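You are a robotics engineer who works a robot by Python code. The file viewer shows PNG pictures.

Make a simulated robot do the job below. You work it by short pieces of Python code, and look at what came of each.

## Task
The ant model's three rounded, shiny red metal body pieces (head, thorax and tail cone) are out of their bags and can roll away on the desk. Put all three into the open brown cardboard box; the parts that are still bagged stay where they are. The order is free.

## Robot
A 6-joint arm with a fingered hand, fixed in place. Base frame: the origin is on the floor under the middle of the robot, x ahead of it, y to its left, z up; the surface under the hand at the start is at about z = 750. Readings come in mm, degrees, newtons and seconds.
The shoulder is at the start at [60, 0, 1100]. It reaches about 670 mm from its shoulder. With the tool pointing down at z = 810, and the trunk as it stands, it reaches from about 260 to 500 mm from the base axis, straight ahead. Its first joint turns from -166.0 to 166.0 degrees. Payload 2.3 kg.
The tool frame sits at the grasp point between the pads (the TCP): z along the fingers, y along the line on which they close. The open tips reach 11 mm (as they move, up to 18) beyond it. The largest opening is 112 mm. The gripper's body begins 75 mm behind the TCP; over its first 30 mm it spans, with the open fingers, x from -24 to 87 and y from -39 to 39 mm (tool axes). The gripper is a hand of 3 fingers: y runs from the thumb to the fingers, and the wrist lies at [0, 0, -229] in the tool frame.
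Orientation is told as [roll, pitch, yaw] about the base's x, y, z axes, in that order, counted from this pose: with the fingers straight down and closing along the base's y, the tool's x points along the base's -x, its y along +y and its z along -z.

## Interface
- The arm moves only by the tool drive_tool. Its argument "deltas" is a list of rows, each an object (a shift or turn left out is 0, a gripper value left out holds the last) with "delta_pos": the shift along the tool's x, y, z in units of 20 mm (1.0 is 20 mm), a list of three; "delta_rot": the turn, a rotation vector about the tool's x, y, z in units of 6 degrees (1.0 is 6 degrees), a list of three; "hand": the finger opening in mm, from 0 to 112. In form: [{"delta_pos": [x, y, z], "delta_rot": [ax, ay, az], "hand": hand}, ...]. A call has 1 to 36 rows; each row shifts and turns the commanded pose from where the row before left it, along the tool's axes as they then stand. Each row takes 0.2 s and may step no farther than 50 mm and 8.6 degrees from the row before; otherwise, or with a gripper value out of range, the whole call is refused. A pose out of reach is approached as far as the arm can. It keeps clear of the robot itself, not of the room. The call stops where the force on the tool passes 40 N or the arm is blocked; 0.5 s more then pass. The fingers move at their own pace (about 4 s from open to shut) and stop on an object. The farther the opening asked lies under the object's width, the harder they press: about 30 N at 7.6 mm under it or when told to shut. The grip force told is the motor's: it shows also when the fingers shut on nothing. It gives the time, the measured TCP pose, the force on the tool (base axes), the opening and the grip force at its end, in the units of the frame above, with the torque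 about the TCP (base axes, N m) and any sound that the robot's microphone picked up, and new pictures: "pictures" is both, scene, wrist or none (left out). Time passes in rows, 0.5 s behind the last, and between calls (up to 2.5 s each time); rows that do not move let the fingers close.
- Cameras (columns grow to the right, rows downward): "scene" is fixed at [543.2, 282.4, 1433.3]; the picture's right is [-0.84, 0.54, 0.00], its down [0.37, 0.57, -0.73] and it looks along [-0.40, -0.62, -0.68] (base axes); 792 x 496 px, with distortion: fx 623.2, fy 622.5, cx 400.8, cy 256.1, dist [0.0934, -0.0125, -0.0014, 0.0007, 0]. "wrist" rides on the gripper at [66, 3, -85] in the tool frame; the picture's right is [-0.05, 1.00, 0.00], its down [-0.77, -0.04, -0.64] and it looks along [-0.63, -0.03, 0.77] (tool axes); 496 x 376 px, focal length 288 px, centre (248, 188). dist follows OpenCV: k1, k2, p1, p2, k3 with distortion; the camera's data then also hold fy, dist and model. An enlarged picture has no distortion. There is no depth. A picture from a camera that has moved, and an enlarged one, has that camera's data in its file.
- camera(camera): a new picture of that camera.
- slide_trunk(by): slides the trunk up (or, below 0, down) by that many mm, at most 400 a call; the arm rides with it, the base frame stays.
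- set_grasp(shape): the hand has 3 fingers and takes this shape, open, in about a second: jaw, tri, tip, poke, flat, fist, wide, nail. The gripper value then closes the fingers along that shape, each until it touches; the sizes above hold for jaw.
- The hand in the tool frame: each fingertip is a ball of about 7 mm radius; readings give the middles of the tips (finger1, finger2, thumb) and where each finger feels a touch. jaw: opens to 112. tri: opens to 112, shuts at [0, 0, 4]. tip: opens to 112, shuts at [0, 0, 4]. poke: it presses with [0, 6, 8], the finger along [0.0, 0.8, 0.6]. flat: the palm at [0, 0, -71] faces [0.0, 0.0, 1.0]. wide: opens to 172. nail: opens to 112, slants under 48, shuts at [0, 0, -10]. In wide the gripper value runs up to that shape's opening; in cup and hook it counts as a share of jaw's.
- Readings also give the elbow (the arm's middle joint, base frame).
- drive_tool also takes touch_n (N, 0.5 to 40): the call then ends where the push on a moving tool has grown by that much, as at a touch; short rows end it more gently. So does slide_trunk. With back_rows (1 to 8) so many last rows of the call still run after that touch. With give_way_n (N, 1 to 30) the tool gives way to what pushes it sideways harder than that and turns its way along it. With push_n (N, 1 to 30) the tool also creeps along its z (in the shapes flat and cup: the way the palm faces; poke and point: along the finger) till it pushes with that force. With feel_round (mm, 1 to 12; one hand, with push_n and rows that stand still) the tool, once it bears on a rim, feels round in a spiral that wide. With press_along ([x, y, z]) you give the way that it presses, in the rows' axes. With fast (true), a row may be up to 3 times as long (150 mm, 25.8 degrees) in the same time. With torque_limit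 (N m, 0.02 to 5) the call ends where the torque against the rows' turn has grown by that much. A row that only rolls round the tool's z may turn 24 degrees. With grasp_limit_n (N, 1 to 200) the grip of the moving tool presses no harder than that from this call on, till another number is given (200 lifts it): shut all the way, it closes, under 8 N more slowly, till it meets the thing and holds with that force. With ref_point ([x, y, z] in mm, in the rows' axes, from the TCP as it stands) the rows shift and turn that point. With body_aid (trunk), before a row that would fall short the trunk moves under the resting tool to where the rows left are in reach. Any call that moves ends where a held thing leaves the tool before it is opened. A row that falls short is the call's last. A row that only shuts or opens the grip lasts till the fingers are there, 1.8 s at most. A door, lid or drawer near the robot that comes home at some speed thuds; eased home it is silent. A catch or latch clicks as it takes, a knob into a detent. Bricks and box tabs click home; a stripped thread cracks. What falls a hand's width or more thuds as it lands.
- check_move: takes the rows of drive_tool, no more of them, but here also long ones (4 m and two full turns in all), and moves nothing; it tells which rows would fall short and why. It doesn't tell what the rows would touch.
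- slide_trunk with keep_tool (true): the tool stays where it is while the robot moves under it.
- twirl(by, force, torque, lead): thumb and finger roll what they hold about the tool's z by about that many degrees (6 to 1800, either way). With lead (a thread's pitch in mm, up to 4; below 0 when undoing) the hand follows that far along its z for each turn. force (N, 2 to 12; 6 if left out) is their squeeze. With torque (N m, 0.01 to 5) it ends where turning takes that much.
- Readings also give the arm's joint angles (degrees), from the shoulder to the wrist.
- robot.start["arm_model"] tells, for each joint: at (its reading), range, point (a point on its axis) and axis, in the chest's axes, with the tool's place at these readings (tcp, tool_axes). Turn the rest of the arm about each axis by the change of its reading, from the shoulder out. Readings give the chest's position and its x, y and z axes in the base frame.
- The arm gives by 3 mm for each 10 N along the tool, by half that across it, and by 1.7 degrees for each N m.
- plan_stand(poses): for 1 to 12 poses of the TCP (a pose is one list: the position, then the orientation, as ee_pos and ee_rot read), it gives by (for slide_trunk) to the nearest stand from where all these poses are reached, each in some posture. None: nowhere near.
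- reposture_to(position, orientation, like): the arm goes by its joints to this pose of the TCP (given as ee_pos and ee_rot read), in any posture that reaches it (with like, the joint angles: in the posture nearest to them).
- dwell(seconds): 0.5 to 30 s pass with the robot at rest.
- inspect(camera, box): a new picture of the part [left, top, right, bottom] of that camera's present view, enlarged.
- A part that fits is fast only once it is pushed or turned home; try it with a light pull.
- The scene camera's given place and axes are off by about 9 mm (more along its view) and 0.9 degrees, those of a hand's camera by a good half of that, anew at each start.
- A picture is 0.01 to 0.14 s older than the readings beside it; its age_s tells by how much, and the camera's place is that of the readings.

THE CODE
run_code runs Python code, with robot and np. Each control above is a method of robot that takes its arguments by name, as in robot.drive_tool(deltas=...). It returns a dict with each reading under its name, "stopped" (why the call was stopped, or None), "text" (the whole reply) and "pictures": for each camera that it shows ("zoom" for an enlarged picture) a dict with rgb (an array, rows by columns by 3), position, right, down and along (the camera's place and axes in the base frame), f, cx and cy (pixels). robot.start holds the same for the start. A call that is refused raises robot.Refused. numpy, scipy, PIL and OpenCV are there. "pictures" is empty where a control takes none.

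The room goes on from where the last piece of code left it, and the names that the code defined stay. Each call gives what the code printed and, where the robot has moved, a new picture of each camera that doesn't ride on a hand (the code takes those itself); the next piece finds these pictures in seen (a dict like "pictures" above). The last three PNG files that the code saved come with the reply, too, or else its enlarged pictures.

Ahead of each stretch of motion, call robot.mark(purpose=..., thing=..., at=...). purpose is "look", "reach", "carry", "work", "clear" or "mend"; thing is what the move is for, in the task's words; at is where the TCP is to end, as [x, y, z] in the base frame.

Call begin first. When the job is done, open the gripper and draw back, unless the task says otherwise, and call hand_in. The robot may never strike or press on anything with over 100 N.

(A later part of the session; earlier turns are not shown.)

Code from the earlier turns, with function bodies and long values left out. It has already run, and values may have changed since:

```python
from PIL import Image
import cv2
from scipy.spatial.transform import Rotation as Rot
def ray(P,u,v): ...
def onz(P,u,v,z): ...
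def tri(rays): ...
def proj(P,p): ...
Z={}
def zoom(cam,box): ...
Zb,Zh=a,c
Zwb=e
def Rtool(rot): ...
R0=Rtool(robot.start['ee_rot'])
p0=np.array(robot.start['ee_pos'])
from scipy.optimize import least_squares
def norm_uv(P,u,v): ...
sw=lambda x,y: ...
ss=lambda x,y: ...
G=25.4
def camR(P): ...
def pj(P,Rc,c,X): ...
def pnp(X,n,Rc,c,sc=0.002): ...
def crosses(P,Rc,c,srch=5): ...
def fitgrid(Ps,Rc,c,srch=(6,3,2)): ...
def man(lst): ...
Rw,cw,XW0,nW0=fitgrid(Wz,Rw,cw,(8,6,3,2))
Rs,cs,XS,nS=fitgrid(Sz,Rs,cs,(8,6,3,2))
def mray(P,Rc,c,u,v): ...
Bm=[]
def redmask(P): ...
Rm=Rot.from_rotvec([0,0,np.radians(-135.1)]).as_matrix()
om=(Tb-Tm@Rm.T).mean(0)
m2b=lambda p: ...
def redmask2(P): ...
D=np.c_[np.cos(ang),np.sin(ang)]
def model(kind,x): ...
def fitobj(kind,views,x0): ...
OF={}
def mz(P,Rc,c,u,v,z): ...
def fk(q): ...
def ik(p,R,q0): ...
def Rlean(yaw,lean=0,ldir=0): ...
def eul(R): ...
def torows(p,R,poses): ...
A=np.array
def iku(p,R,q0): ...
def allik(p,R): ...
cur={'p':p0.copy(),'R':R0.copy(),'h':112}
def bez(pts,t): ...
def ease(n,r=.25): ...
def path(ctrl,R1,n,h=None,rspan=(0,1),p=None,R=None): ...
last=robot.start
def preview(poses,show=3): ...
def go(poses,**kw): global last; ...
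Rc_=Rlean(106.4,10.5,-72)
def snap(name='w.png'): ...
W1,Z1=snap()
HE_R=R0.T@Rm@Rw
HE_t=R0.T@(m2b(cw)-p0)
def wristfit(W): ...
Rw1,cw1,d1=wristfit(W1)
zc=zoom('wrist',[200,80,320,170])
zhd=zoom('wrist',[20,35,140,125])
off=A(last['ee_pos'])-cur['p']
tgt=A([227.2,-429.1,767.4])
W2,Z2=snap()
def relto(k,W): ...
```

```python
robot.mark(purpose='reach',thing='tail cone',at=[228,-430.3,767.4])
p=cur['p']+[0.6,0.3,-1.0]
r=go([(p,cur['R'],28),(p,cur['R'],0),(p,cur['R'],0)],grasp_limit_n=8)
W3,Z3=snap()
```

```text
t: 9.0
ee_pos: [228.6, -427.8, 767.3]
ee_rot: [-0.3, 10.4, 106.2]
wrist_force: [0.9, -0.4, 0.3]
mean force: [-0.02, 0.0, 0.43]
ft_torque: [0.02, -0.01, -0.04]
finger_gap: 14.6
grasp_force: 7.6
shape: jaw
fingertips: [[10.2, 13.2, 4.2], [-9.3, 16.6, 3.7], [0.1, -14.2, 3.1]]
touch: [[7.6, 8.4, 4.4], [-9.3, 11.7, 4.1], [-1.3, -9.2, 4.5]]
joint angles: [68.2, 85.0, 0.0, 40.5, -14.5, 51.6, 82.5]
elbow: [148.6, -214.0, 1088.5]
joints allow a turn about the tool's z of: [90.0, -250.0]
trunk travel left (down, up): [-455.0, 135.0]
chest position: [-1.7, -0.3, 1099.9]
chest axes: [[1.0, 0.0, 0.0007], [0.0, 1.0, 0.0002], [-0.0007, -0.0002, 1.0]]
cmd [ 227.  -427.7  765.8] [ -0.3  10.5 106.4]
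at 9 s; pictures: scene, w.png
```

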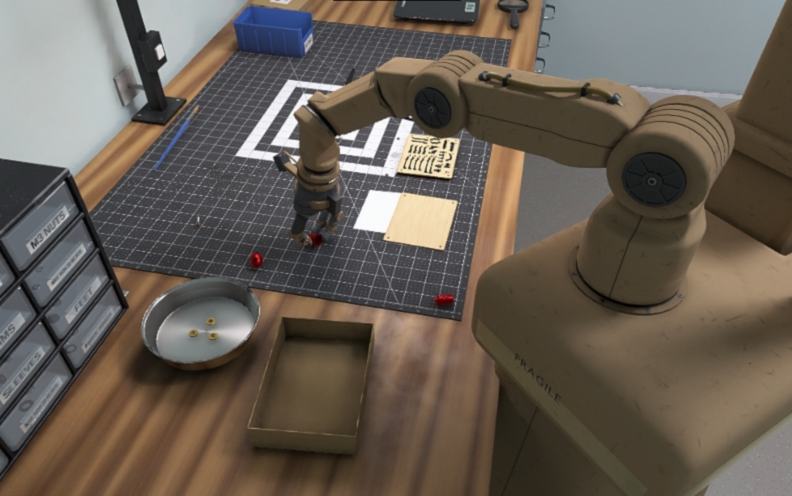

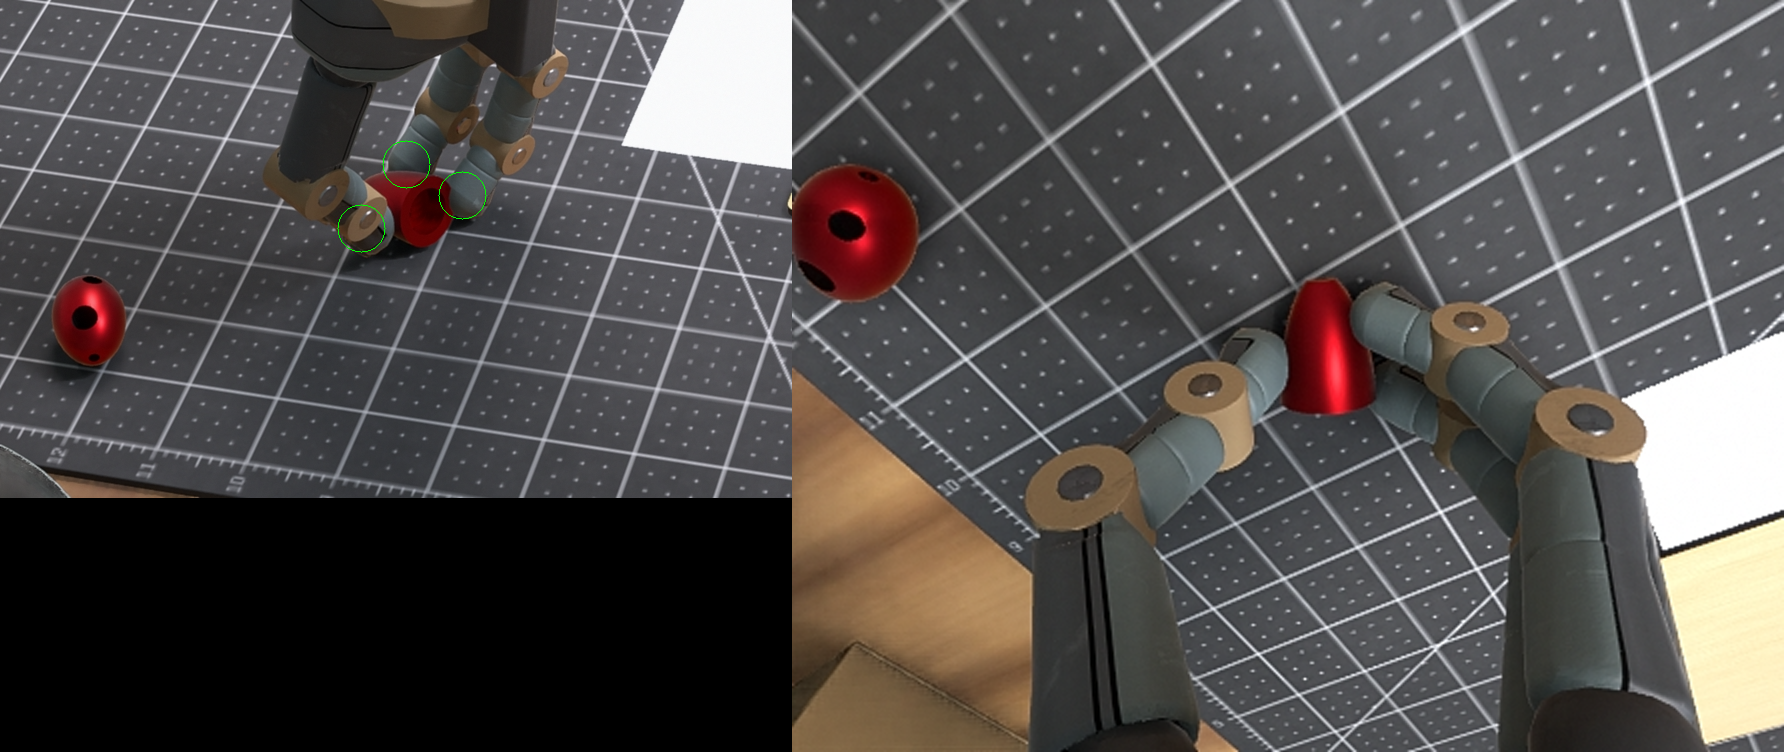

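```python
for B,ry in [(Bm[1],mray(Zb,Rs,cs,287,111)),(Bm[0],mray(Zb,Rs,cs,550,133)),(Bm[2],mray(Zwb,Rw,cw,263,286.5)),(Bm[0],mray(Zwb,Rw,cw,207,33))]:
    print(tri([ry,(B,A([0,0,1.]))]))
BC=m2b(np.mean(Bm,0));bl=A([.624,.781,0]);bs=A([.781,-.624,0])
def inbox(l,s,z): 
    p=BC+l*bl+s*bs;p[2]=z;return p
Rb=Rlean(122,0,0)
e=inbox(20,22,774)
ps=path([cur['p']+[0,5,100],e+[0,0,105],e],Rb,22,None,rspan=(.08,.85))
preview(ps,2)
```

```text
(array([-88.8, 222.8,  -2.6]), [np.float64(0.44355211243741893), np.float64(0.4435521124373632)])
(array([-76.3, 102.5,  -1.6]), [np.float64(2.9843684164571305), np.float64(2.9843684164571322)])
(array([-256.4,  203.5,   -3. ]), [np.float64(0.525959775915219), np.float64(0.5259597759150797)])
(array([-75.5,  99.7,  -3.1]), [np.float64(0.16532606787131027), np.float64(0.16532606787135723)])
0 [ 227.1 -427.3  770.1] [ -0.3  10.5 106.4] [ 68.4  82.4   0.   45.3 -13.6  48.6  83.1] 0.0
2 [ 230.  -421.9  788.7] [ -0.3  10.5 106.4] [ 67.7  76.6   0.   52.6 -13.3  46.9  84.4] 0.0
4 [ 242.1 -401.6  813.7] [ -0.1   9.4 108.1] [ 65.2  68.5   0.   62.6 -13.4  45.9  85.9] 0.0
6 [ 261.1 -370.6  831.9] [  0.1   7.9 110.4] [ 60.9  61.7   0.   71.8 -13.6  45.   88.5] 0.0
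8 [ 282.  -337.   842.3] [  0.2   6.3 112.7] [ 55.9  57.1   0.   78.4 -13.8  44.5  91.6] 0.0
10 [ 303.5 -302.6  846.7] [  0.2   4.8 114.9] [ 50.3  54.3   0.   82.9 -13.8  44.4  94.9] 0.0
12 [ 325.3 -268.1  845.7] [  0.2   3.2 117.2] [ 44.6  53.3   0.   85.2 -13.5  44.6  98.1] 0.0
14 [ 346.7 -234.1  838.4] [  0.1   1.7 119.5] [ 38.7  54.3   0.   85.4 -12.9  44.9 101. ] 0.0
16 [ 366.6 -202.5  822.2] [  0.    0.2 121.8] [ 33.3  57.8   0.   83.3 -11.8  45.  103.2] 0.0
18 [ 379.1 -182.7  797.2] [  0.   0. 122.] [ 29.7  62.7   0.   80.9 -10.9  42.2 107.3] 0.0
20 [ 381.9 -178.3  778.3] [  0.   0. 122.] [ 28.9  66.5   0.   78.7 -10.3  40.3 108.6] 0.0
21 [ 382.  -178.2  774. ] [  0.   0. 122.] [ 28.9  67.4   0.   78.2 -10.2  39.9 108.8] 0.0
max step 20.4 mm 1.4 deg; joint 5.2
every row is in reach
fingertips at the last pose, as now bent (base frame): [[378.0, -195.0, 770.0], [365.0, -179.0, 770.0], [395.0, -172.0, 771.0]]
at 9 s; pictures: scene
```

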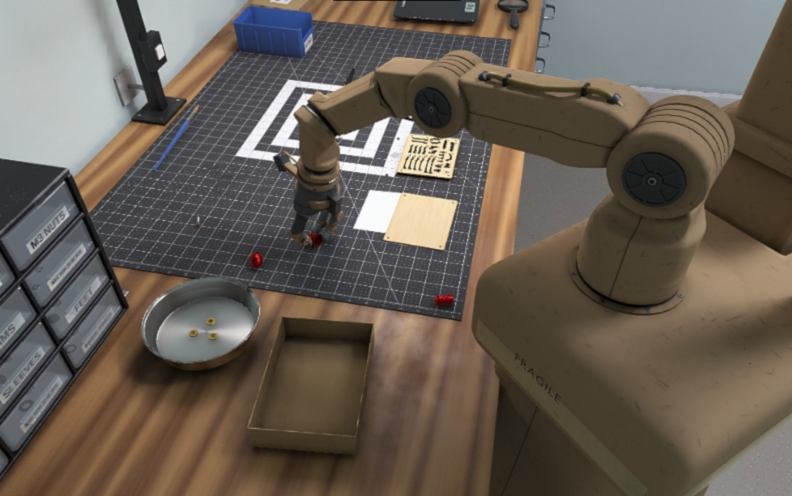

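```python
Rb=Rlean(124,7,-56)
e=inbox(20,20,764.8)
ps=path([cur['p']+[0,5,100],e+[0,0,112],e],Rb,22,None,rspan=(.08,.85))
preview(ps,7)
robot.mark(purpose='carry',thing='tail cone',at=e.tolist())
r=go(ps)
W4,Z4=snap()
```

```text
0 [ 227.1 -427.3  770.1] [ -0.3  10.5 106.4] [ 68.4  82.4   0.   45.3 -13.6  48.6  83.1] 0.0
7 [ 271.8 -352.3  837.3] [ -0.1   9.4 112.1] [ 58.2  57.2   0.   80.5 -12.5  38.4  91.8] 0.0
14 [ 346.9 -230.9  833.6] [  0.    7.6 121.2] [ 37.   51.2   0.   95.2 -14.1  30.8 109.4] 0.0
21 [ 380.5 -176.9  764.8] [  0.   7. 124.] [ 26.7  65.3   0.   88.6 -15.8  23.4 122.5] 0.0
max step 20.6 mm 1.3 deg; joint 6.4
every row is in reach
fingertips at the last pose, as now bent (base frame): [[377.0, -194.0, 762.0], [363.0, -179.0, 760.0], [394.0, -171.0, 762.0]]
t: 11.1
ee_pos: [272.2, -354.5, 838.0]
ee_rot: [0.1, 9.3, 112.1]
wrist_force: [-0.2, 0.6, -0.2]
ft_torque: [0.0, -0.03, 0.01]
finger_gap: 0.1
grasp_force: 0.2
shape: jaw
fingertips: [[10.6, 4.8, 4.1], [-10.2, 8.3, 4.7], [0.8, -5.6, 2.7]]
joint angles: [58.1, 57.7, 0.0, 79.0, -13.2, 39.5, 91.9]
elbow: [170.3, -180.6, 1196.2]
joints allow a turn about the tool's z of: [80.0, -260.0]
trunk travel left (down, up): [-455.0, 135.0]
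chest position: [-1.6, -0.2, 1099.9]
chest axes: [[1.0, 0.0, 0.0007], [0.0, 1.0, 0.0001], [-0.0007, -0.0001, 1.0]]
stopped in row 9: the held thing left the tool; the commanded pose is now the measured one
cmd [ 272.2 -354.5  838. ] [  0.1   9.3 112.1]
at 11 s; pictures: scene, w.png
```

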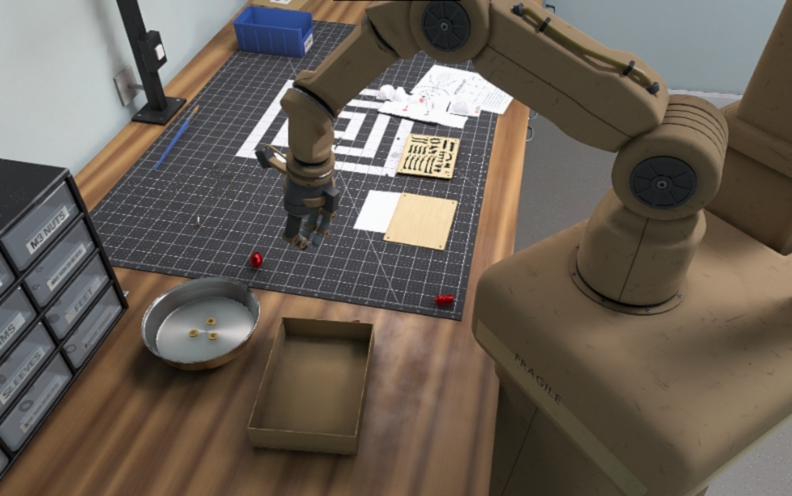

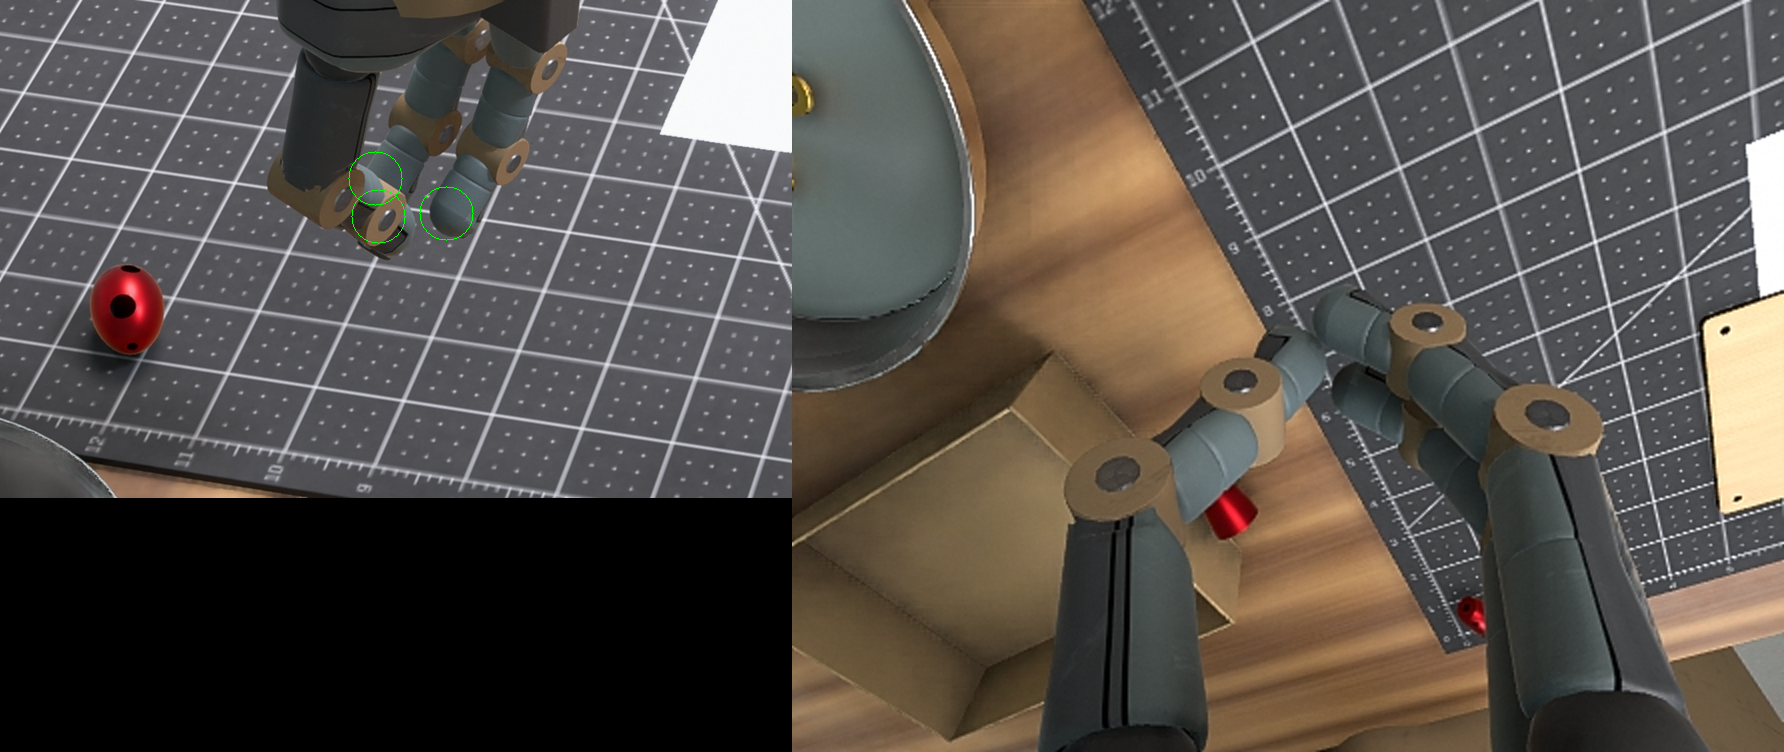

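```python
Rw4,cw4,d4=wristfit(W4)
zc4=zoom('wrist',[175,222,258,285]);zs4=zoom('scene',[290,280,422,363])
o=np.zeros((752,792+992,3),np.uint8);o[:498,:792]=zs4['rgb'];o[:,792:]=cv2.resize(zc4['rgb'],None,fx=2,fy=2,interpolation=cv2.INTER_CUBIC)
Image.fromarray(o).save('w.png')
print(robot.camera(camera='wrist')['text'])
```

```text
grid 22 med err mrad 0.29
tool by vision - reading [-2.2  0.7 -0.4] [ 0.1 -0.1  0.1]
taken
at 11 s; pictures: w.png
```

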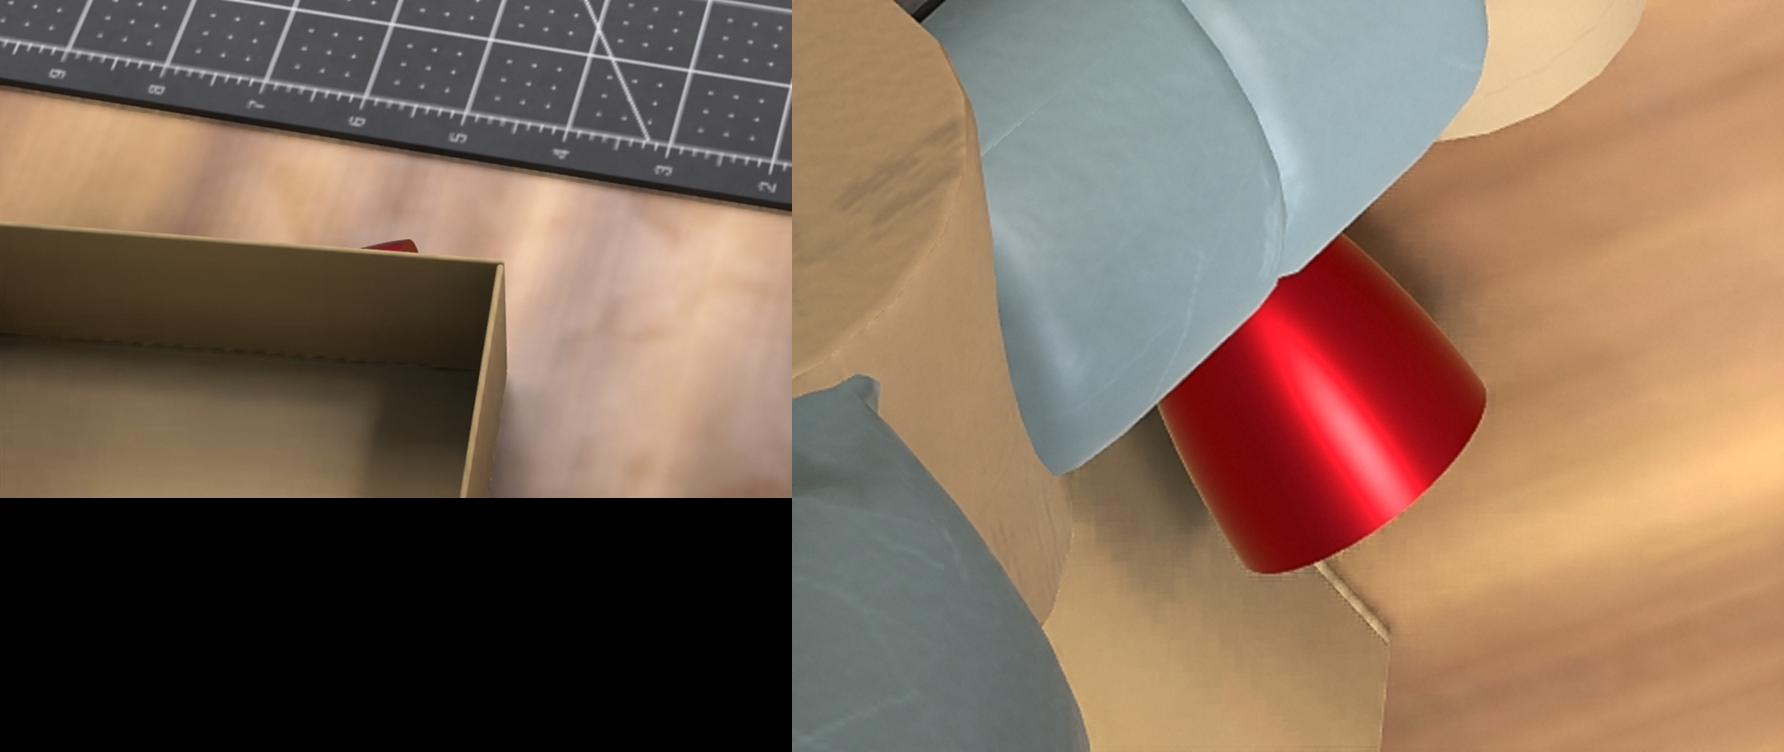

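```python
print('corner b1 now',m2b(mz(zs4,Rs,cs,503,263,36.4)),'was',m2b(mz(Zb,Rs,cs,563,76,36.4)))
cw_=[m2b(mz(W4,Rw4,cw4,(u-792)/2,v/2,z)) for u,v,z in [(1231,623,36.4),(1009,408,36.4),(1054,351,-3)]];print(cw_)
c1=m2b(mz(zc4,Rw4,cw4,(1391-792)/2,640/2,-3));print(c1)
# cone profile from the close view
m=redmask2(zc);x=OF['cone'];cen=x[:3];ax=A([np.cos(x[3])*np.cos(x[4]),np.sin(x[3])*np.cos(x[4]),np.sin(x[4])])
def cone_pts(base,yaw,el,L,r0,r1,k):
    a=-A([np.cos(yaw)*np.cos(el),np.sin(yaw)*np.cos(el),np.sin(el)]);t=np.linspace(0,1,25);rr=r0-(r0-r1)*(k*t+(1-k)*t**3)
    e1=np.cross(a,[0,0,1]);e1/=np.linalg.norm(e1);e2=np.cross(a,e1);ph=np.linspace(0,2*np.pi,64,endpoint=False)
    return (base+t[:,None,None]*L*a+rr[:,None,None]*(np.cos(ph)[:,None]*e1+np.sin(ph)[:,None]*e2)).reshape(-1,3)
views=[(Z['cone','scene'],Rs,cs),(Z['cone','wrist'],Rw,cw),(zc,Rw1,cw1)]
sup=[((redmask2(P)+.5)@D.T).max(0) for P,_,_ in views]
def f(y):
    X=cone_pts(y[:3],*y[3:]);return np.concatenate([((pj(P,Rc,c,X)[0]@D.T).max(0)-s)*np.linalg.norm(y[:3]-c)/P['f'] for (P,Rc,c),s in zip(views,sup)])
r=least_squares(f,np.r_[cen+13.5*ax,x[3],x[4],26,10.4,3,.3]);CS=r.x;print(CS[2],np.degrees(CS[4]),CS[5:].round(2).tolist(),r.fun.std(),cone_pts(CS[:3],*CS[3:])[:,2].min())
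pts=(A([(1343,235),(1400,282),(1450,337),(1487,395),(1470,445),(1400,515),(1320,562),(1270,574),(1240,556),(1195,485),(1158,403)])-[792,0])/2
def f(y):
    X=cone_pts(A([y[0],y[1],CS[2]-3]),y[2],*CS[4:]);h=cv2.convexHull((pj(zc4,Rw4,cw4,X)[0]).astype(np.float32))
    return A([cv2.pointPolygonTest(h,(float(a),float(b)),True) for a,b in pts])
y0=np.r_[mz(zc4,Rw4,cw4,(1372-792)/2,240,8)[:2],np.radians(141+135.1)]
r=least_squares(f,y0,diff_step=1e-3);y=r.x;print(r.fun)
cb=m2b([y[0],y[1],CS[2]-3]);cy=np.degrees(y[2])-135.1;ca=-A([np.cos(np.radians(cy))*np.cos(CS[4]),np.sin(np.radians(cy))*np.cos(CS[4]),np.sin(CS[4])]);ct=cb+ca*CS[5]
wd=cw_[2]-c1;wd/=np.linalg.norm(wd);wn=A([wd[1],-wd[0],0]);print('wall dir',np.degrees(np.arctan2(wd[1],wd[0])))
print('base',cb,'yaw',cy,'tip',ct)
for q in (cb,ct): print('along wall from corner %.1f, off wall %.1f'%((q-c1)@wd,(q-c1)@wn))
print(pj(zs4,Rs,cs,cone_pts(A([y[0],y[1],CS[2]-3]),y[2],*CS[4:]))[0][:,1].min())
```

```text
corner b1 now [ 251.3 -206.6  788.6] was [ 251.3 -206.2  788.6]
[array([ 252.3, -205.9,  788.6]), array([ 348.7, -283.6,  788.6]), array([ 348.5, -283.7,  749.2])]
[ 250.5 -205.5  749.2]
11.20217691879605 12.73098533579564 [26.13, 10.58, 3.21, 0.24] 0.17450228703417692 -0.4452914375004564
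[ 1.1 -0.5 -0.7  0.8 -0.7 -0.2  0.3  0.4  0.4 -0.8  0.4]
wall dir -38.57946421583842
base [ 259.8 -233.   760.4] yaw 141.8249085886994 tip [ 279.9 -248.8  754.7]
along wall from corner 24.4, off wall 15.7
along wall from corner 49.9, off wall 15.5
239.44283693081093
at 11 s; pictures: none, as the robot has not moved
```

```python
robot.mark(purpose='mend',thing='tail cone',at=[272,-242,763])
last=robot.set_grasp(shape='tip');print(last['text'])
W5,Z5=snap()
```

```text
t: 12.0
ee_pos: [272.2, -354.5, 838.0]
ee_rot: [0.1, 9.3, 112.1]
wrist_force: [-0.5, 0.7, -0.2]
ft_torque: [-0.02, 0.0, 0.01]
finger_gap: 111.5
grasp_force: 0.0
shape: tip
fingertips: [[10.5, 56.5, 7.2], [-10.1, 58.8, 5.9], [-0.4, -59.7, 5.4]]
joint angles: [58.1, 57.8, 0.0, 78.9, -13.1, 39.6, 91.8]
elbow: [170.3, -180.6, 1196.2]
trunk travel left (down, up): [-455.0, 135.0]
chest position: [-1.6, -0.1, 1099.9]
chest axes: [[1.0, 0.0, 0.0006], [0.0, 1.0, 0.0], [-0.0006, 0.0, 1.0]]
at 12 s; pictures: scene, w.png
```

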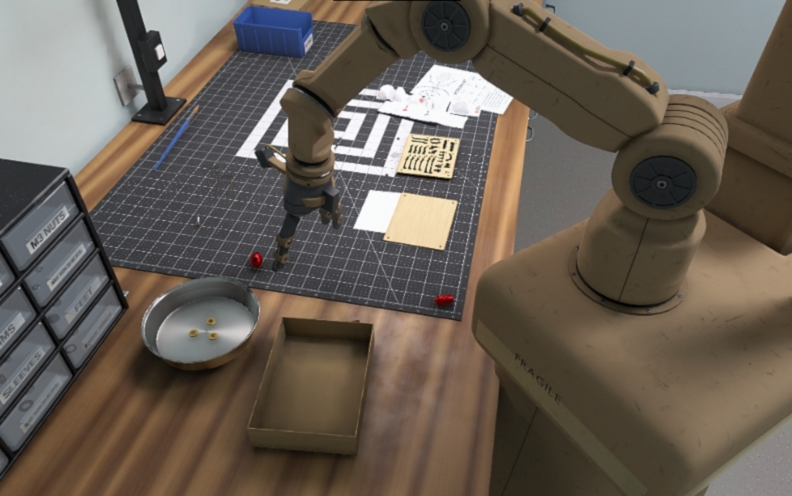

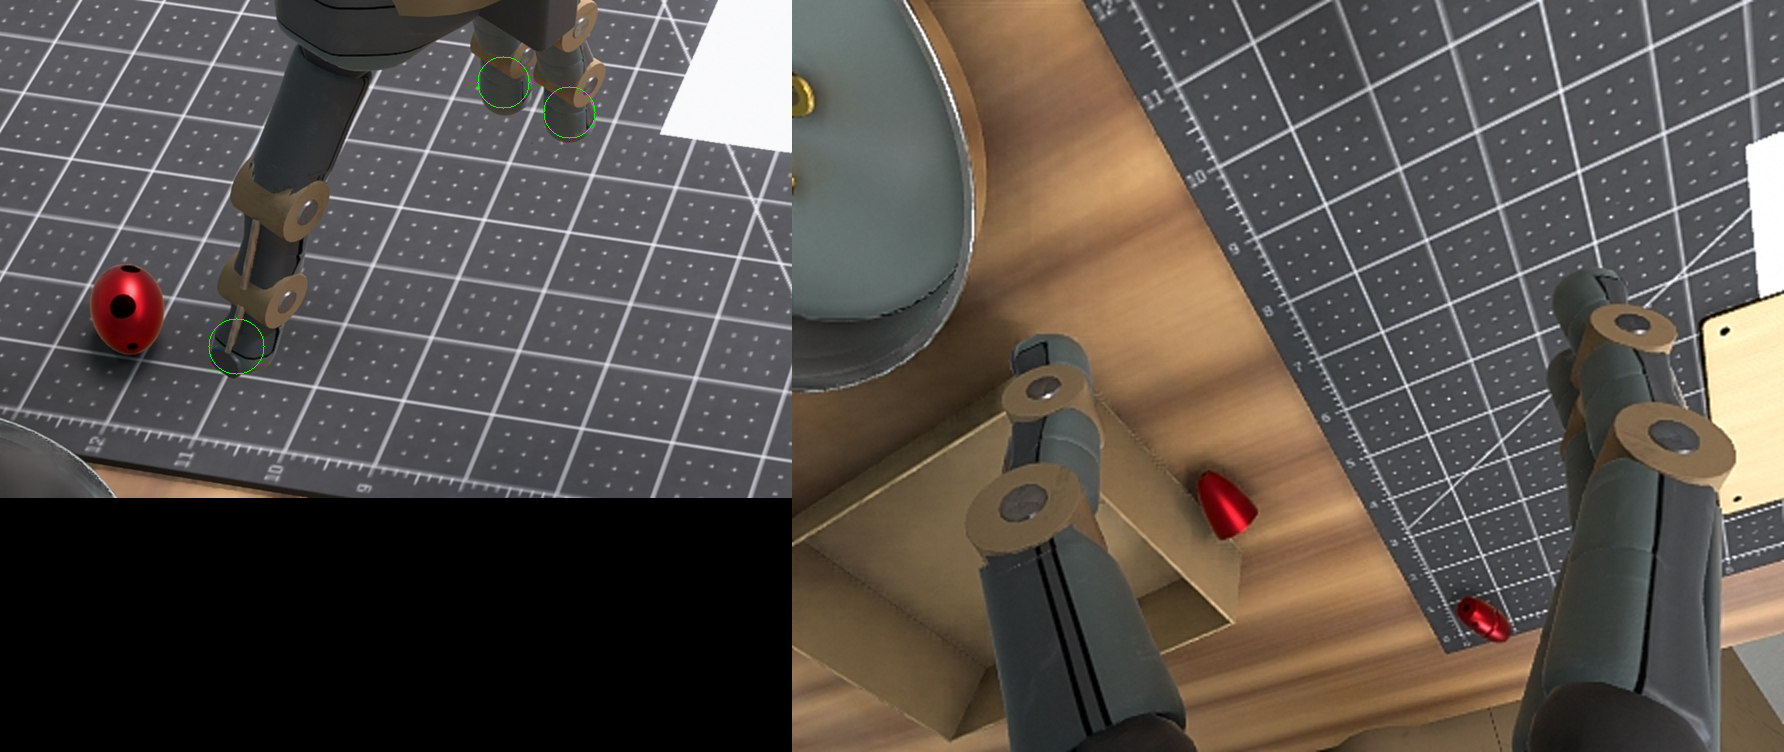

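```python
def conefit(z,Rc,c,y0,z0=-3):
    g=redmask(z);g=cv2.dilate(g,np.ones((3,3)));s=((np.argwhere(g)[:,::-1]+.5)@D.T).max(0)
    def f(y):
        X=cone_pts(A([y[0],y[1],CS[2]+z0]),y[2],*CS[4:]);return (pj(z,Rc,c,X)[0]@D.T).max(0)-s
    r=least_squares(f,y0);y=r.x
    cb=m2b([y[0],y[1],CS[2]+z0]);cy=np.degrees(y[2])-135.1;ca=-A([np.cos(np.radians(cy))*np.cos(CS[4]),np.sin(np.radians(cy))*np.cos(CS[4]),np.sin(CS[4])]);ct=cb+ca*CS[5]
    print('base',cb,'yaw %.1f'%cy,'tip',ct,'res %.1f %.1f'%(r.fun.mean(),r.fun.std()))
    for q in (cb,ct): print('along wall %.1f, off wall %.1f'%((q-c1)@wd,(q-c1)@wn))
    return y,cb,ct,ca
Rw5,cw5,d5=wristfit(W5)
y5,cb,ct,ca=conefit(zoom('wrist',[175,222,258,285]),Rw5,cw5,y)
p1=A([224.3,-422.7,810.4])+d1;R1=Rtool([-0.4,10.2,106.3])
def toolray(ry): return R1.T@(m2b(ry[0])-p1),R1.T@Rm@ry[1]
for n,xc,wv,xs,sv in [('th dist',0,(1149,389),0,(338,239)),('th mid',0,(1033,497),0,(306,196)),('f dist',10,(1536,322),10,(494,104)),('f dist',10,(1536,322),-10,(542,140)),('f mid',10,(1652,430),-10,(567,62))]:
    o1,e1=toolray(mray(W1,Rw1,cw1,(wv[0]-792)/2,wv[1]/2));o2,e2=toolray(mray(Z1,Rs,cs,*sv))
    r=least_squares(lambda x:np.r_[np.cross(A([xc+x[0],x[1],x[2]])-o1,e1),np.cross(A([xs-x[0],x[1],x[2]])-o2,e2)],[8,0,0]);print(n,r.x,np.linalg.norm(r.fun).round(1))
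zc2=Z['cone','scene'];print('hole/outer approx',(345-178)/(391-134)*20.6)
```

```text
grid 29 med err mrad 0.43
tool by vision - reading [-2.1  0.5 -0.3] [ 0.  -0.1  0.1]
base [ 260.  -233.1  760.4] yaw 141.4 tip [ 279.9 -249.   754.7] res 0.1 0.7
along wall 24.6, off wall 15.6
along wall 50.1, off wall 15.6
th dist [  8.  -33.  -12.3] 0.4
th mid [  8.3 -45.9 -37.7] 0.9
f dist [  8.6  36.1 -11.5] 0.3
f dist [ 6.8 37.2 -9.8] 1.0
f mid [  5.3  45.5 -34.7] 0.0
hole/outer approx 13.385992217898835
at 12 s; pictures: 096_zoom.png
```

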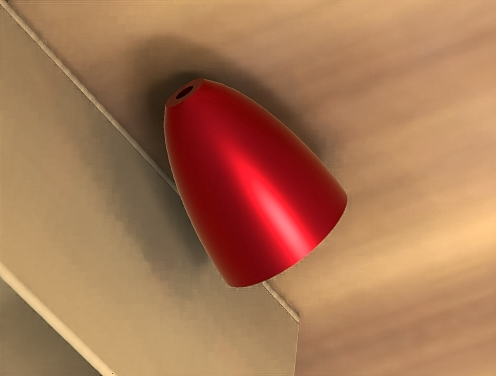

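```python
V2R=A([2.2,-0.6,0.4])
def Rtilt(yaw,sx,sy):
    # sx, sy: degrees by which the tool's x and y axes rise
    return Rtool([0,0,yaw])@Rot.from_rotvec(np.radians([-sy,sx,0])).as_matrix()
Rg=Rtilt(141.4+16.3-90,-7,5.4);print(Rg[2].round(2).tolist())
ah=A([ca[0],ca[1],0]);ah/=np.linalg.norm(ah)
thf=ct+6.5*ah;thf[2]=749.2+7.2
pg=thf-Rg@A([0,-16.5,3.2])
def wallrel(p): return '(along %.1f off %.1f h %.1f)'%((p-c1)@wd,(p-c1)@wn,p[2]-749.2)
for n,t in [('f1',(10,14,4.3)),('f2',(-10,16.5,4.3)),('th',(0,-16.5,3.2))]: print(n,wallrel(pg+Rg@A(t)))
po=pg-1.5*ah+[0,0,1.0]
for n,t in [('f1',(10,24,5.3)),('f2',(-10,23.5,5.2)),('th',(0,-24.3,3.4)),('thdist corner',(-8,-38.5,-12)),('thmid',(-8.3,-53,-37)),('f2dist',(-18,42,-10)),('f2mid',(-18,52,-35))]: print(n,wallrel(po+Rg@A(t)))
pre=po+V2R+[0,0,45]+wn*3
ps=path([A([268,-270,838]),pre],Rg,15,33)
preview(ps+[(po+V2R,Rg,33)],3)
```

```text
[-0.12, 0.09, -0.99]
f1 (along 30.1 off 33.7 h 7.8)
f2 (along 22.2 off 15.4 h 10.4)
th (along 56.6 off 15.6 h 7.2)
f1 (along 18.9 off 36.5 h 8.7)
f2 (along 13.9 off 17.3 h 11.2)
th (along 62.5 off 13.4 h 7.3)
thdist corner (along 75.8 off 3.1 h 22.1)
thmid (along 92.6 off 0.9 h 45.5)
f2dist (along -4.0 off 16.3 h 28.9)
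f2mid (along -10.5 off 21.4 h 54.6)
0 [ 272.1 -352.1  838. ] [  0.1   8.9 111.2] [ 58.   57.4   0.   79.6 -13.2  39.7  92.9] 0.0
3 [ 271.1 -330.6  837.3] [  0.1   5.6 102.7] [ 56.2  56.3   0.   81.9 -14.5  42.7 102.7] 0.0
6 [ 269.9 -302.8  834.2] [ 0.9  1.3 91.7] [ 54.4  55.5   0.   84.3 -14.3  46.  113.7] 0.0
9 [ 269.  -275.8  826.9] [ 2.5 -2.7 80.7] [ 53.   55.9   0.   86.2 -12.3  48.3 123.3] 0.0
12 [ 268.9 -253.9  813.1] [ 4.7 -6.1 70.3] [ 52.4  58.2   0.   86.7  -9.   49.4 131.1] 0.0
15 [ 270.9 -247.   762.5] [ 5.4 -7.  67.4] [ 51.9  68.4   0.   81.4  -6.   44.6 134.2] 0.0
max step 45.1 mm 3.9 deg; joint 9.1
every row is in reach
fingertips at the last pose, as now bent (base frame): [[215.0, -233.0, 760.0], [220.0, -214.0, 763.0], [327.0, -268.0, 752.0]]
at 12 s; pictures: scene
```

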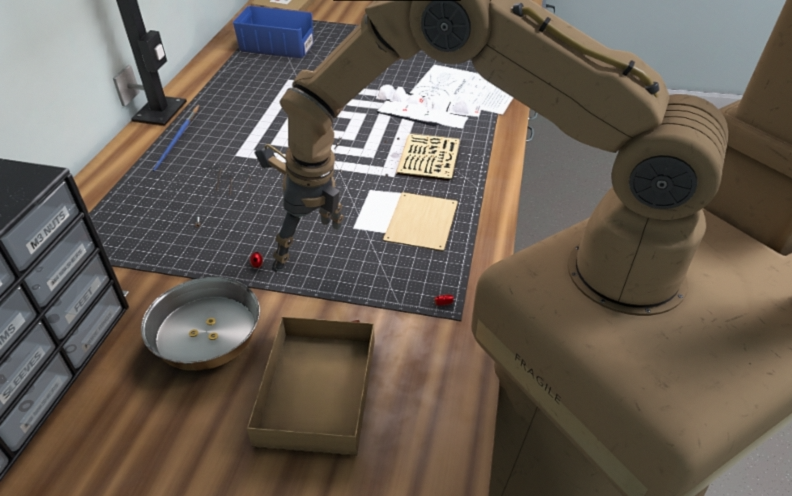

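```python
Rg=Rtilt(141.4+15.3-90,-9,6.3)
pg=thf+wn*0.3-Rg@A([0,-16.5,3.2]);po=pg-1.5*ah+[0,0,1.0]
for n,t in [('f1',(10,14,4.3)),('f2',(-10,16.5,4.3)),('th',(0,-16.5,3.2))]: print(n,wallrel(pg+Rg@A(t)))
for n,t in [('f1',(10,24,5.3)),('f2',(-10,23.5,5.2)),('th',(0,-24.3,3.4)),('thdist corner',(-8,-38.5,-12)),('thmid',(-8.3,-53,-37))]: print(n,wallrel(po+Rg@A(t)))
pre=po+V2R+[0,0,46]+wn*5
robot.mark(purpose='mend',thing='tail cone',at=(pg+V2R).tolist())
r=go(path([A([266,-272,838]),pre],Rg,15,33))
W6,Z6=snap();Rw6,cw6,d6=wristfit(W6)
```

```text
f1 (along 29.7 off 33.6 h 7.9)
f2 (along 22.3 off 15.1 h 11.3)
th (along 56.6 off 15.9 h 7.2)
f1 (along 18.5 off 36.2 h 9.0)
f2 (along 14.0 off 16.9 h 12.2)
th (along 62.5 off 13.8 h 7.2)
thdist corner (along 76.3 off 4.2 h 22.0)
thmid (along 93.8 off 3.0 h 45.0)
t: 15.5
ee_pos: [267.5, -250.1, 808.8]
ee_rot: [5.9, -9.1, 66.3]
wrist_force: [-0.8, -0.2, 0.4]
ft_torque: [-0.01, -0.01, 0.02]
finger_gap: 34.8
grasp_force: 0.0
shape: tip
fingertips: [[10.5, 22.7, 4.4], [-9.7, 22.1, 4.2], [0.6, -24.9, 3.2]]
joint angles: [53.6, 60.8, 0.0, 82.8, -7.6, 54.0, 130.4]
elbow: [188.6, -174.6, 1182.3]
joints allow a turn about the tool's z of: [40.0, -300.0]
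trunk travel left (down, up): [-455.0, 135.0]
chest position: [-1.6, -0.0, 1099.9]
chest axes: [[1.0, 0.0, 0.0006], [0.0, 1.0, -0.0001], [-0.0006, 0.0001, 1.0]]
cmd [ 267.7 -251.1  808.7] [ 6.4 -9.  66.2]
Traceback (most recent call last):
  File "code14", line 7, in wristfit
    Rc2,c2,X,n=fitgrid([W],Rc,c,(8,5,3,2))
               ~~~~~~~^^^^^^^^^^^^^^^^^^^^
  File "code6", line 50, in fitgrid
    Rc,c,e=pnp(X,n,Rc,c,0.001)
           ~~~^^^^^^^^^^^^^^^^
  File "code6", line 16, in pnp
    r=least_squares(f,np.zeros(6),loss='cauchy',f_scale=sc)
  File "code6", line 14, in f
    R=Rc@Rot.from_rotvec(x[:3]).as_matrix();q=(X-(c+x[3:]*100))@R
                                               ~^^~~~~~~~~~~~~
ValueError: operands could not be broadcast together with shapes (0,) (3,)
at 15 s; pictures: scene, w.png
```

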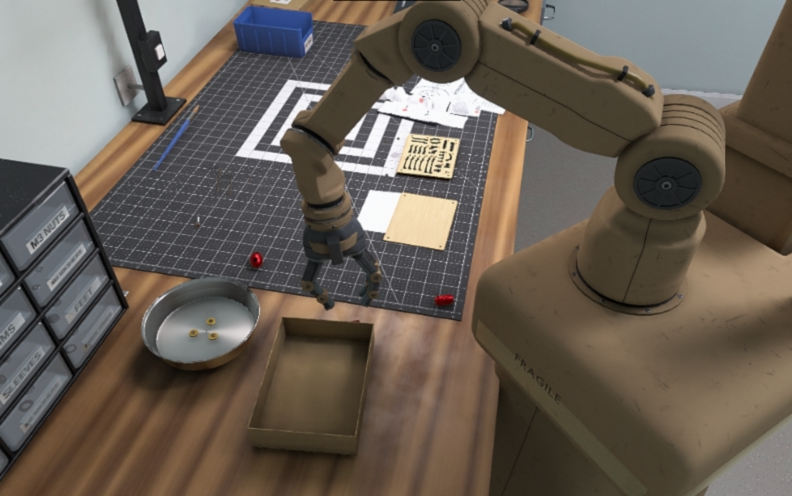

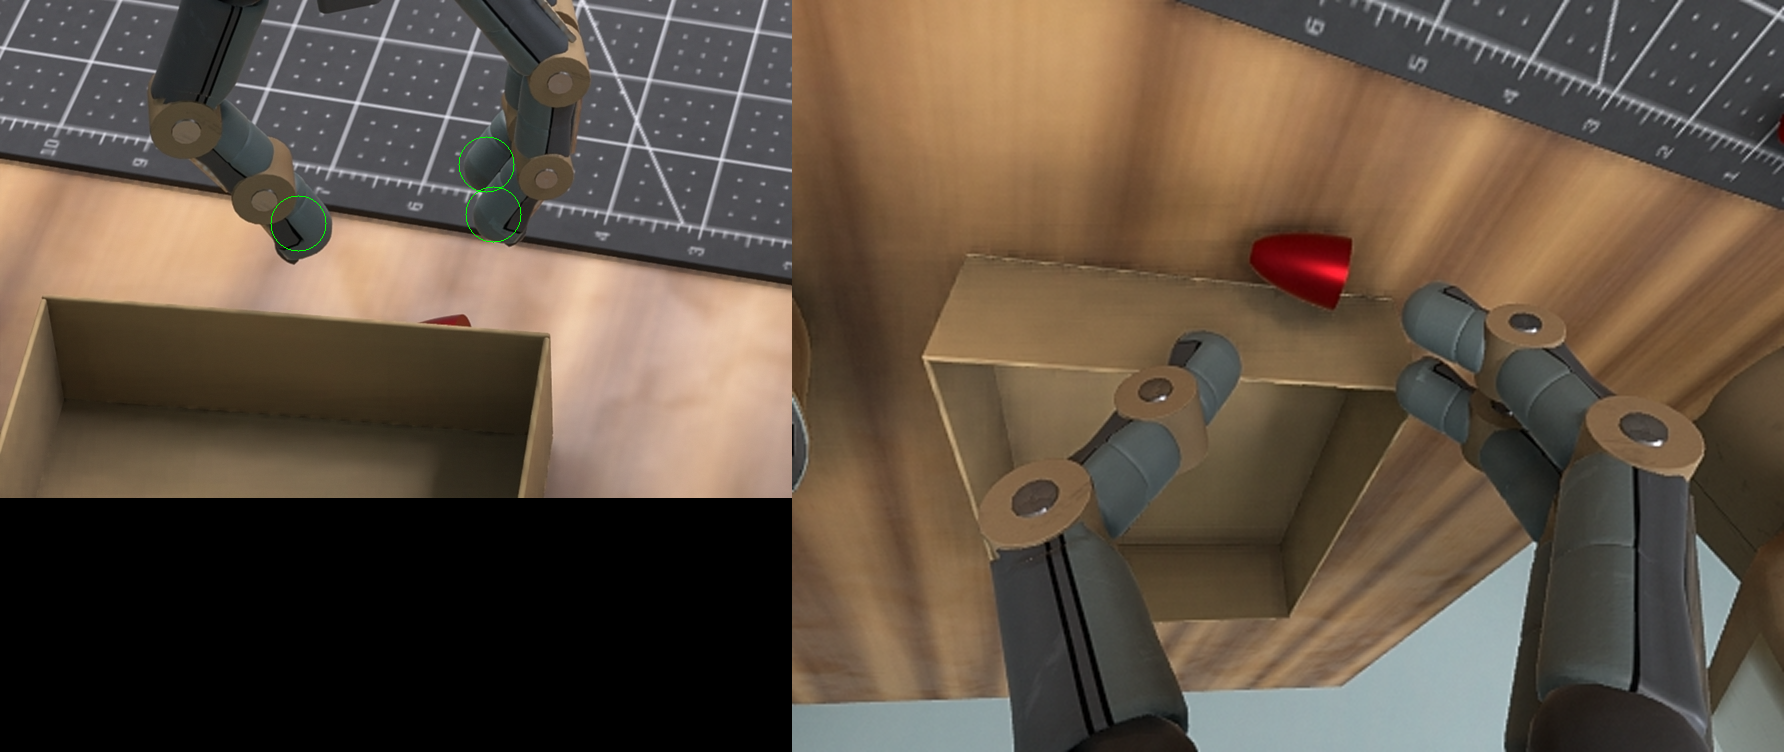

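```python
def wristpts(W,lst):
    p=A(last['ee_pos']);R=Rtool(last['ee_rot']);Rc=Rm.T@R@HE_R
    rays=[((A(X)-om)@Rm,mray(W,Rc,0,*uv)[1]) for X,uv in lst]
    c,e=tri(rays);pt=m2b(c)-R@HE_t;print('vision-reading',pt-p,A(e));return Rc,c,pt-p
w2=lambda u,v:((u-792)/2,v/2)
Bb=m2b(Bm)
Rw6,cw6,d6=wristpts(W6,[(cw_[1],w2(923,358)),(cw_[2],w2(967,255)),(Bb[3],w2(1288,616)),(m2b([0,3*G,0]),w2(1606,87)),(m2b([0,5*G,0]),w2(1430,27))])
y6,cb6,ct6,ca6=conefit(zoom('wrist',[210,100,300,168]),Rw6,cw6,y5)
for t,(a,b) in zip(last['fingertips'],[((489,162),(1436,314)),((494,213),(1427,386)),((301,226),(1207,366))]):
    p,e=tri([mray(Z6,Rs,cs,*a),mray(W6,Rw6,cw6,*w2(*b))]);print(m2b(p)-(A(last['ee_pos'])+Rtool(last['ee_rot'])@t),A(e),wallrel(m2b(p)))
```

```text
vision-reading [-2.2  0.3  0.7] [0.1 0.2 0.8 1.4 0.7]
base [ 259.1 -232.2  760.4] yaw 141.6 tip [ 279.1 -248.1  754.7] res -0.4 1.4
along wall 23.4, off wall 15.5
along wall 48.8, off wall 15.4
[-1.8 -0.1  0.5] [0.9 0.9] (along 20.0 off 41.1 h 56.4)
[-2.2 -0.6 -0.3] [1.6 1.6] (along 15.5 off 22.3 h 58.9)
[-1.1  0.7 -0.7] [0.7 0.7] (along 63.3 off 17.8 h 53.1)
at 15 s; pictures: 103_zoom.png
```

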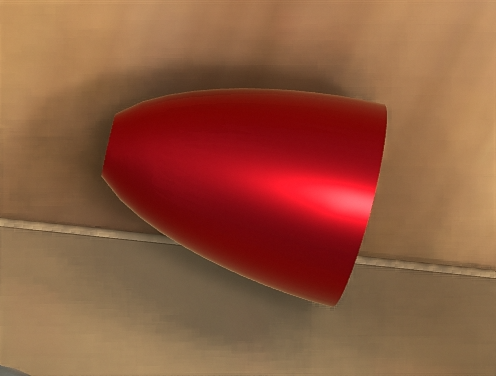

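```python
p=cur['p']-2.0*wd-4.3*wn+[0,0,-45.6]
robot.mark(purpose='mend',thing='tail cone',at=p.tolist())
r=go(path([p],Rg,9),touch_n=2.5,grasp_limit_n=4)
W7,Z7=snap()
```

```text
t: 18.2
ee_pos: [269.7, -247.0, 764.1]
ee_rot: [5.8, -9.0, 66.3]
wrist_force: [0.0, -0.1, 0.9]
ft_torque: [0.0, 0.0, 0.03]
finger_gap: 34.6
grasp_force: 0.1
shape: tip
fingertips: [[10.5, 22.7, 4.4], [-9.7, 22.1, 4.2], [0.6, -24.9, 3.2]]
touch: [-, -, [4.5, -27.5, 11.9]]
joint angles: [53.0, 69.2, 0.0, 79.1, -5.3, 48.4, 131.5]
elbow: [196.3, -178.6, 1153.1]
joints allow a turn about the tool's z of: [40.0, -300.0]
trunk travel left (down, up): [-455.0, 135.0]
chest position: [-1.5, -0.0, 1099.9]
chest axes: [[1.0, 0.0, 0.0006], [0.0, 1.0, -0.0001], [-0.0006, 0.0001, 1.0]]
stopped in row 9: the force on the tool changed by as much as was asked; the commanded pose now lies on the row's line, as far along as the tool got
cmd [ 269.7 -247.   764.1] [ 5.8 -9.  66.3]
at 18 s; pictures: scene, w.png
```

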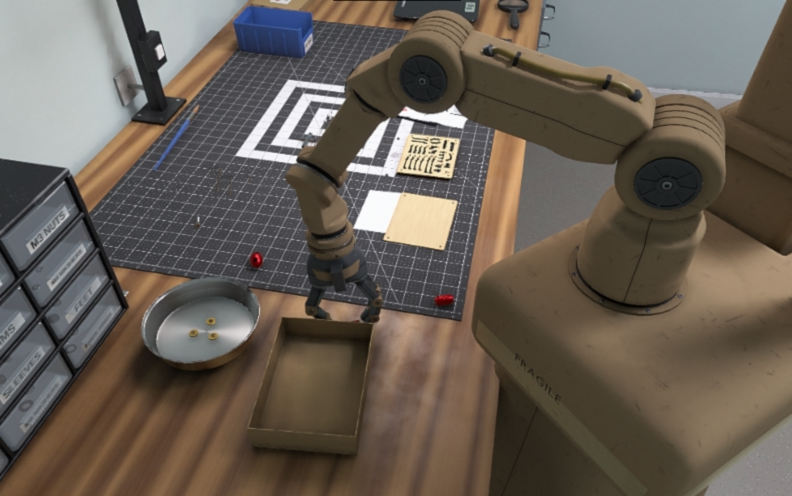

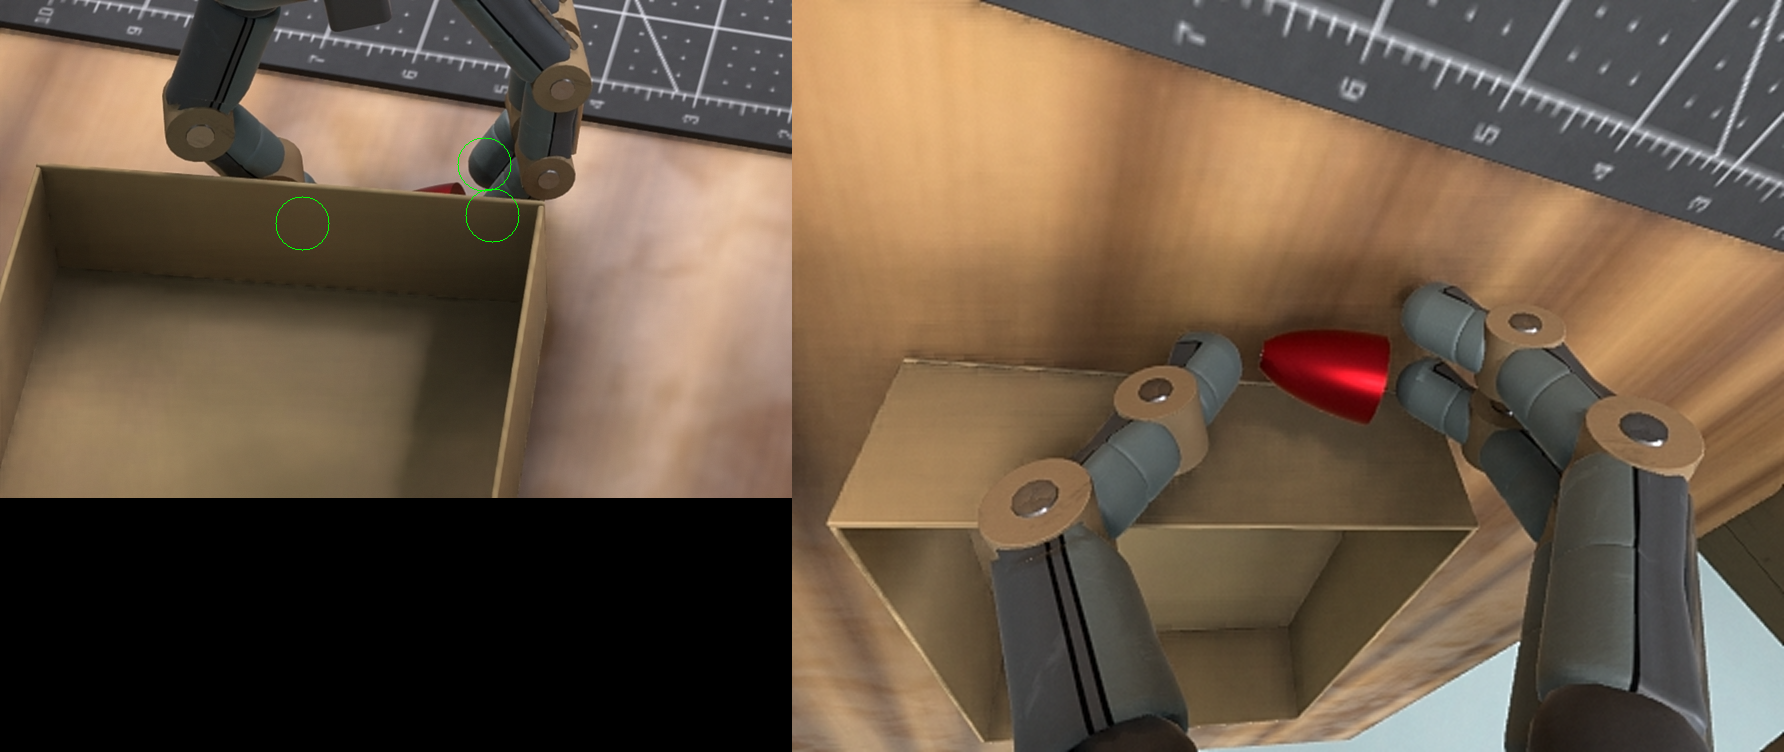

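```python
Rw7,cw7,d7=wristpts(W7,[(cw_[1],w2(830,524)),(cw_[2],w2(905,359)),(cw_[0],w2(1477,528)),(Bb[3],w2(1296,717)),(m2b([0,3*G,0]),w2(1722,154)),(m2b([0,5*G,0]),w2(1513,86)),(m2b([0,6*G,0]),w2(1378,42))])
y7,cb7,ct7,ca7=conefit(zoom('wrist',[190,135,340,245]),Rw7,cw7,y5)
pv=A(last['ee_pos'])+d7;Rv=Rtool(last['ee_rot'])
for t in last['fingertips']+[[4.5,-27.5,11.9]]: print(wallrel(pv+Rv@A(t)))
Rg2=Rtilt(141.4+16-90,-4,2.2)
thc=A([0.6,-17,3.2]);th0=pv+Rv@thc
print('thumb closed now',wallrel(th0))
dp=Rv@thc-Rg2@thc+[0,0,-1.0]
for n,t in [('f1',(10.5,14,4.3)),('f2',(-9.7,15,4.3)),('th',thc),('thdist corner',(-8,-32.5,-12)),('thmid',(-8.3,-49,-37))]: print(n,wallrel(pv+dp+Rg2@A(t)))
print(dp)
```

```text
vision-reading [-2.5  1.2  1.2] [0.4 0.4 1.5 0.9 2.6 0.5 1.8]
base [ 259.6 -232.4  760.4] yaw 141.3 tip [ 279.5 -248.3  754.7] res -0.6 1.0
along wall 23.9, off wall 15.3
along wall 49.3, off wall 15.3
(along 18.5 off 36.7 h 12.4)
(along 14.0 off 17.3 h 15.7)
(along 61.7 off 14.5 h 10.3)
(along 64.0 off 16.4 h 0.9)
thumb closed now (along 54.2 off 16.7 h 11.1)
f1 (along 27.1 off 34.7 h 9.5)
f2 (along 20.6 off 15.6 h 11.0)
th (along 54.2 off 16.7 h 10.1)
thdist corner (along 67.6 off 5.0 h 25.3)
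thmid (along 84.7 off 1.5 h 49.6)
[-0.2  0.3 -2.1]
at 18 s; pictures: 108_zoom.png
```

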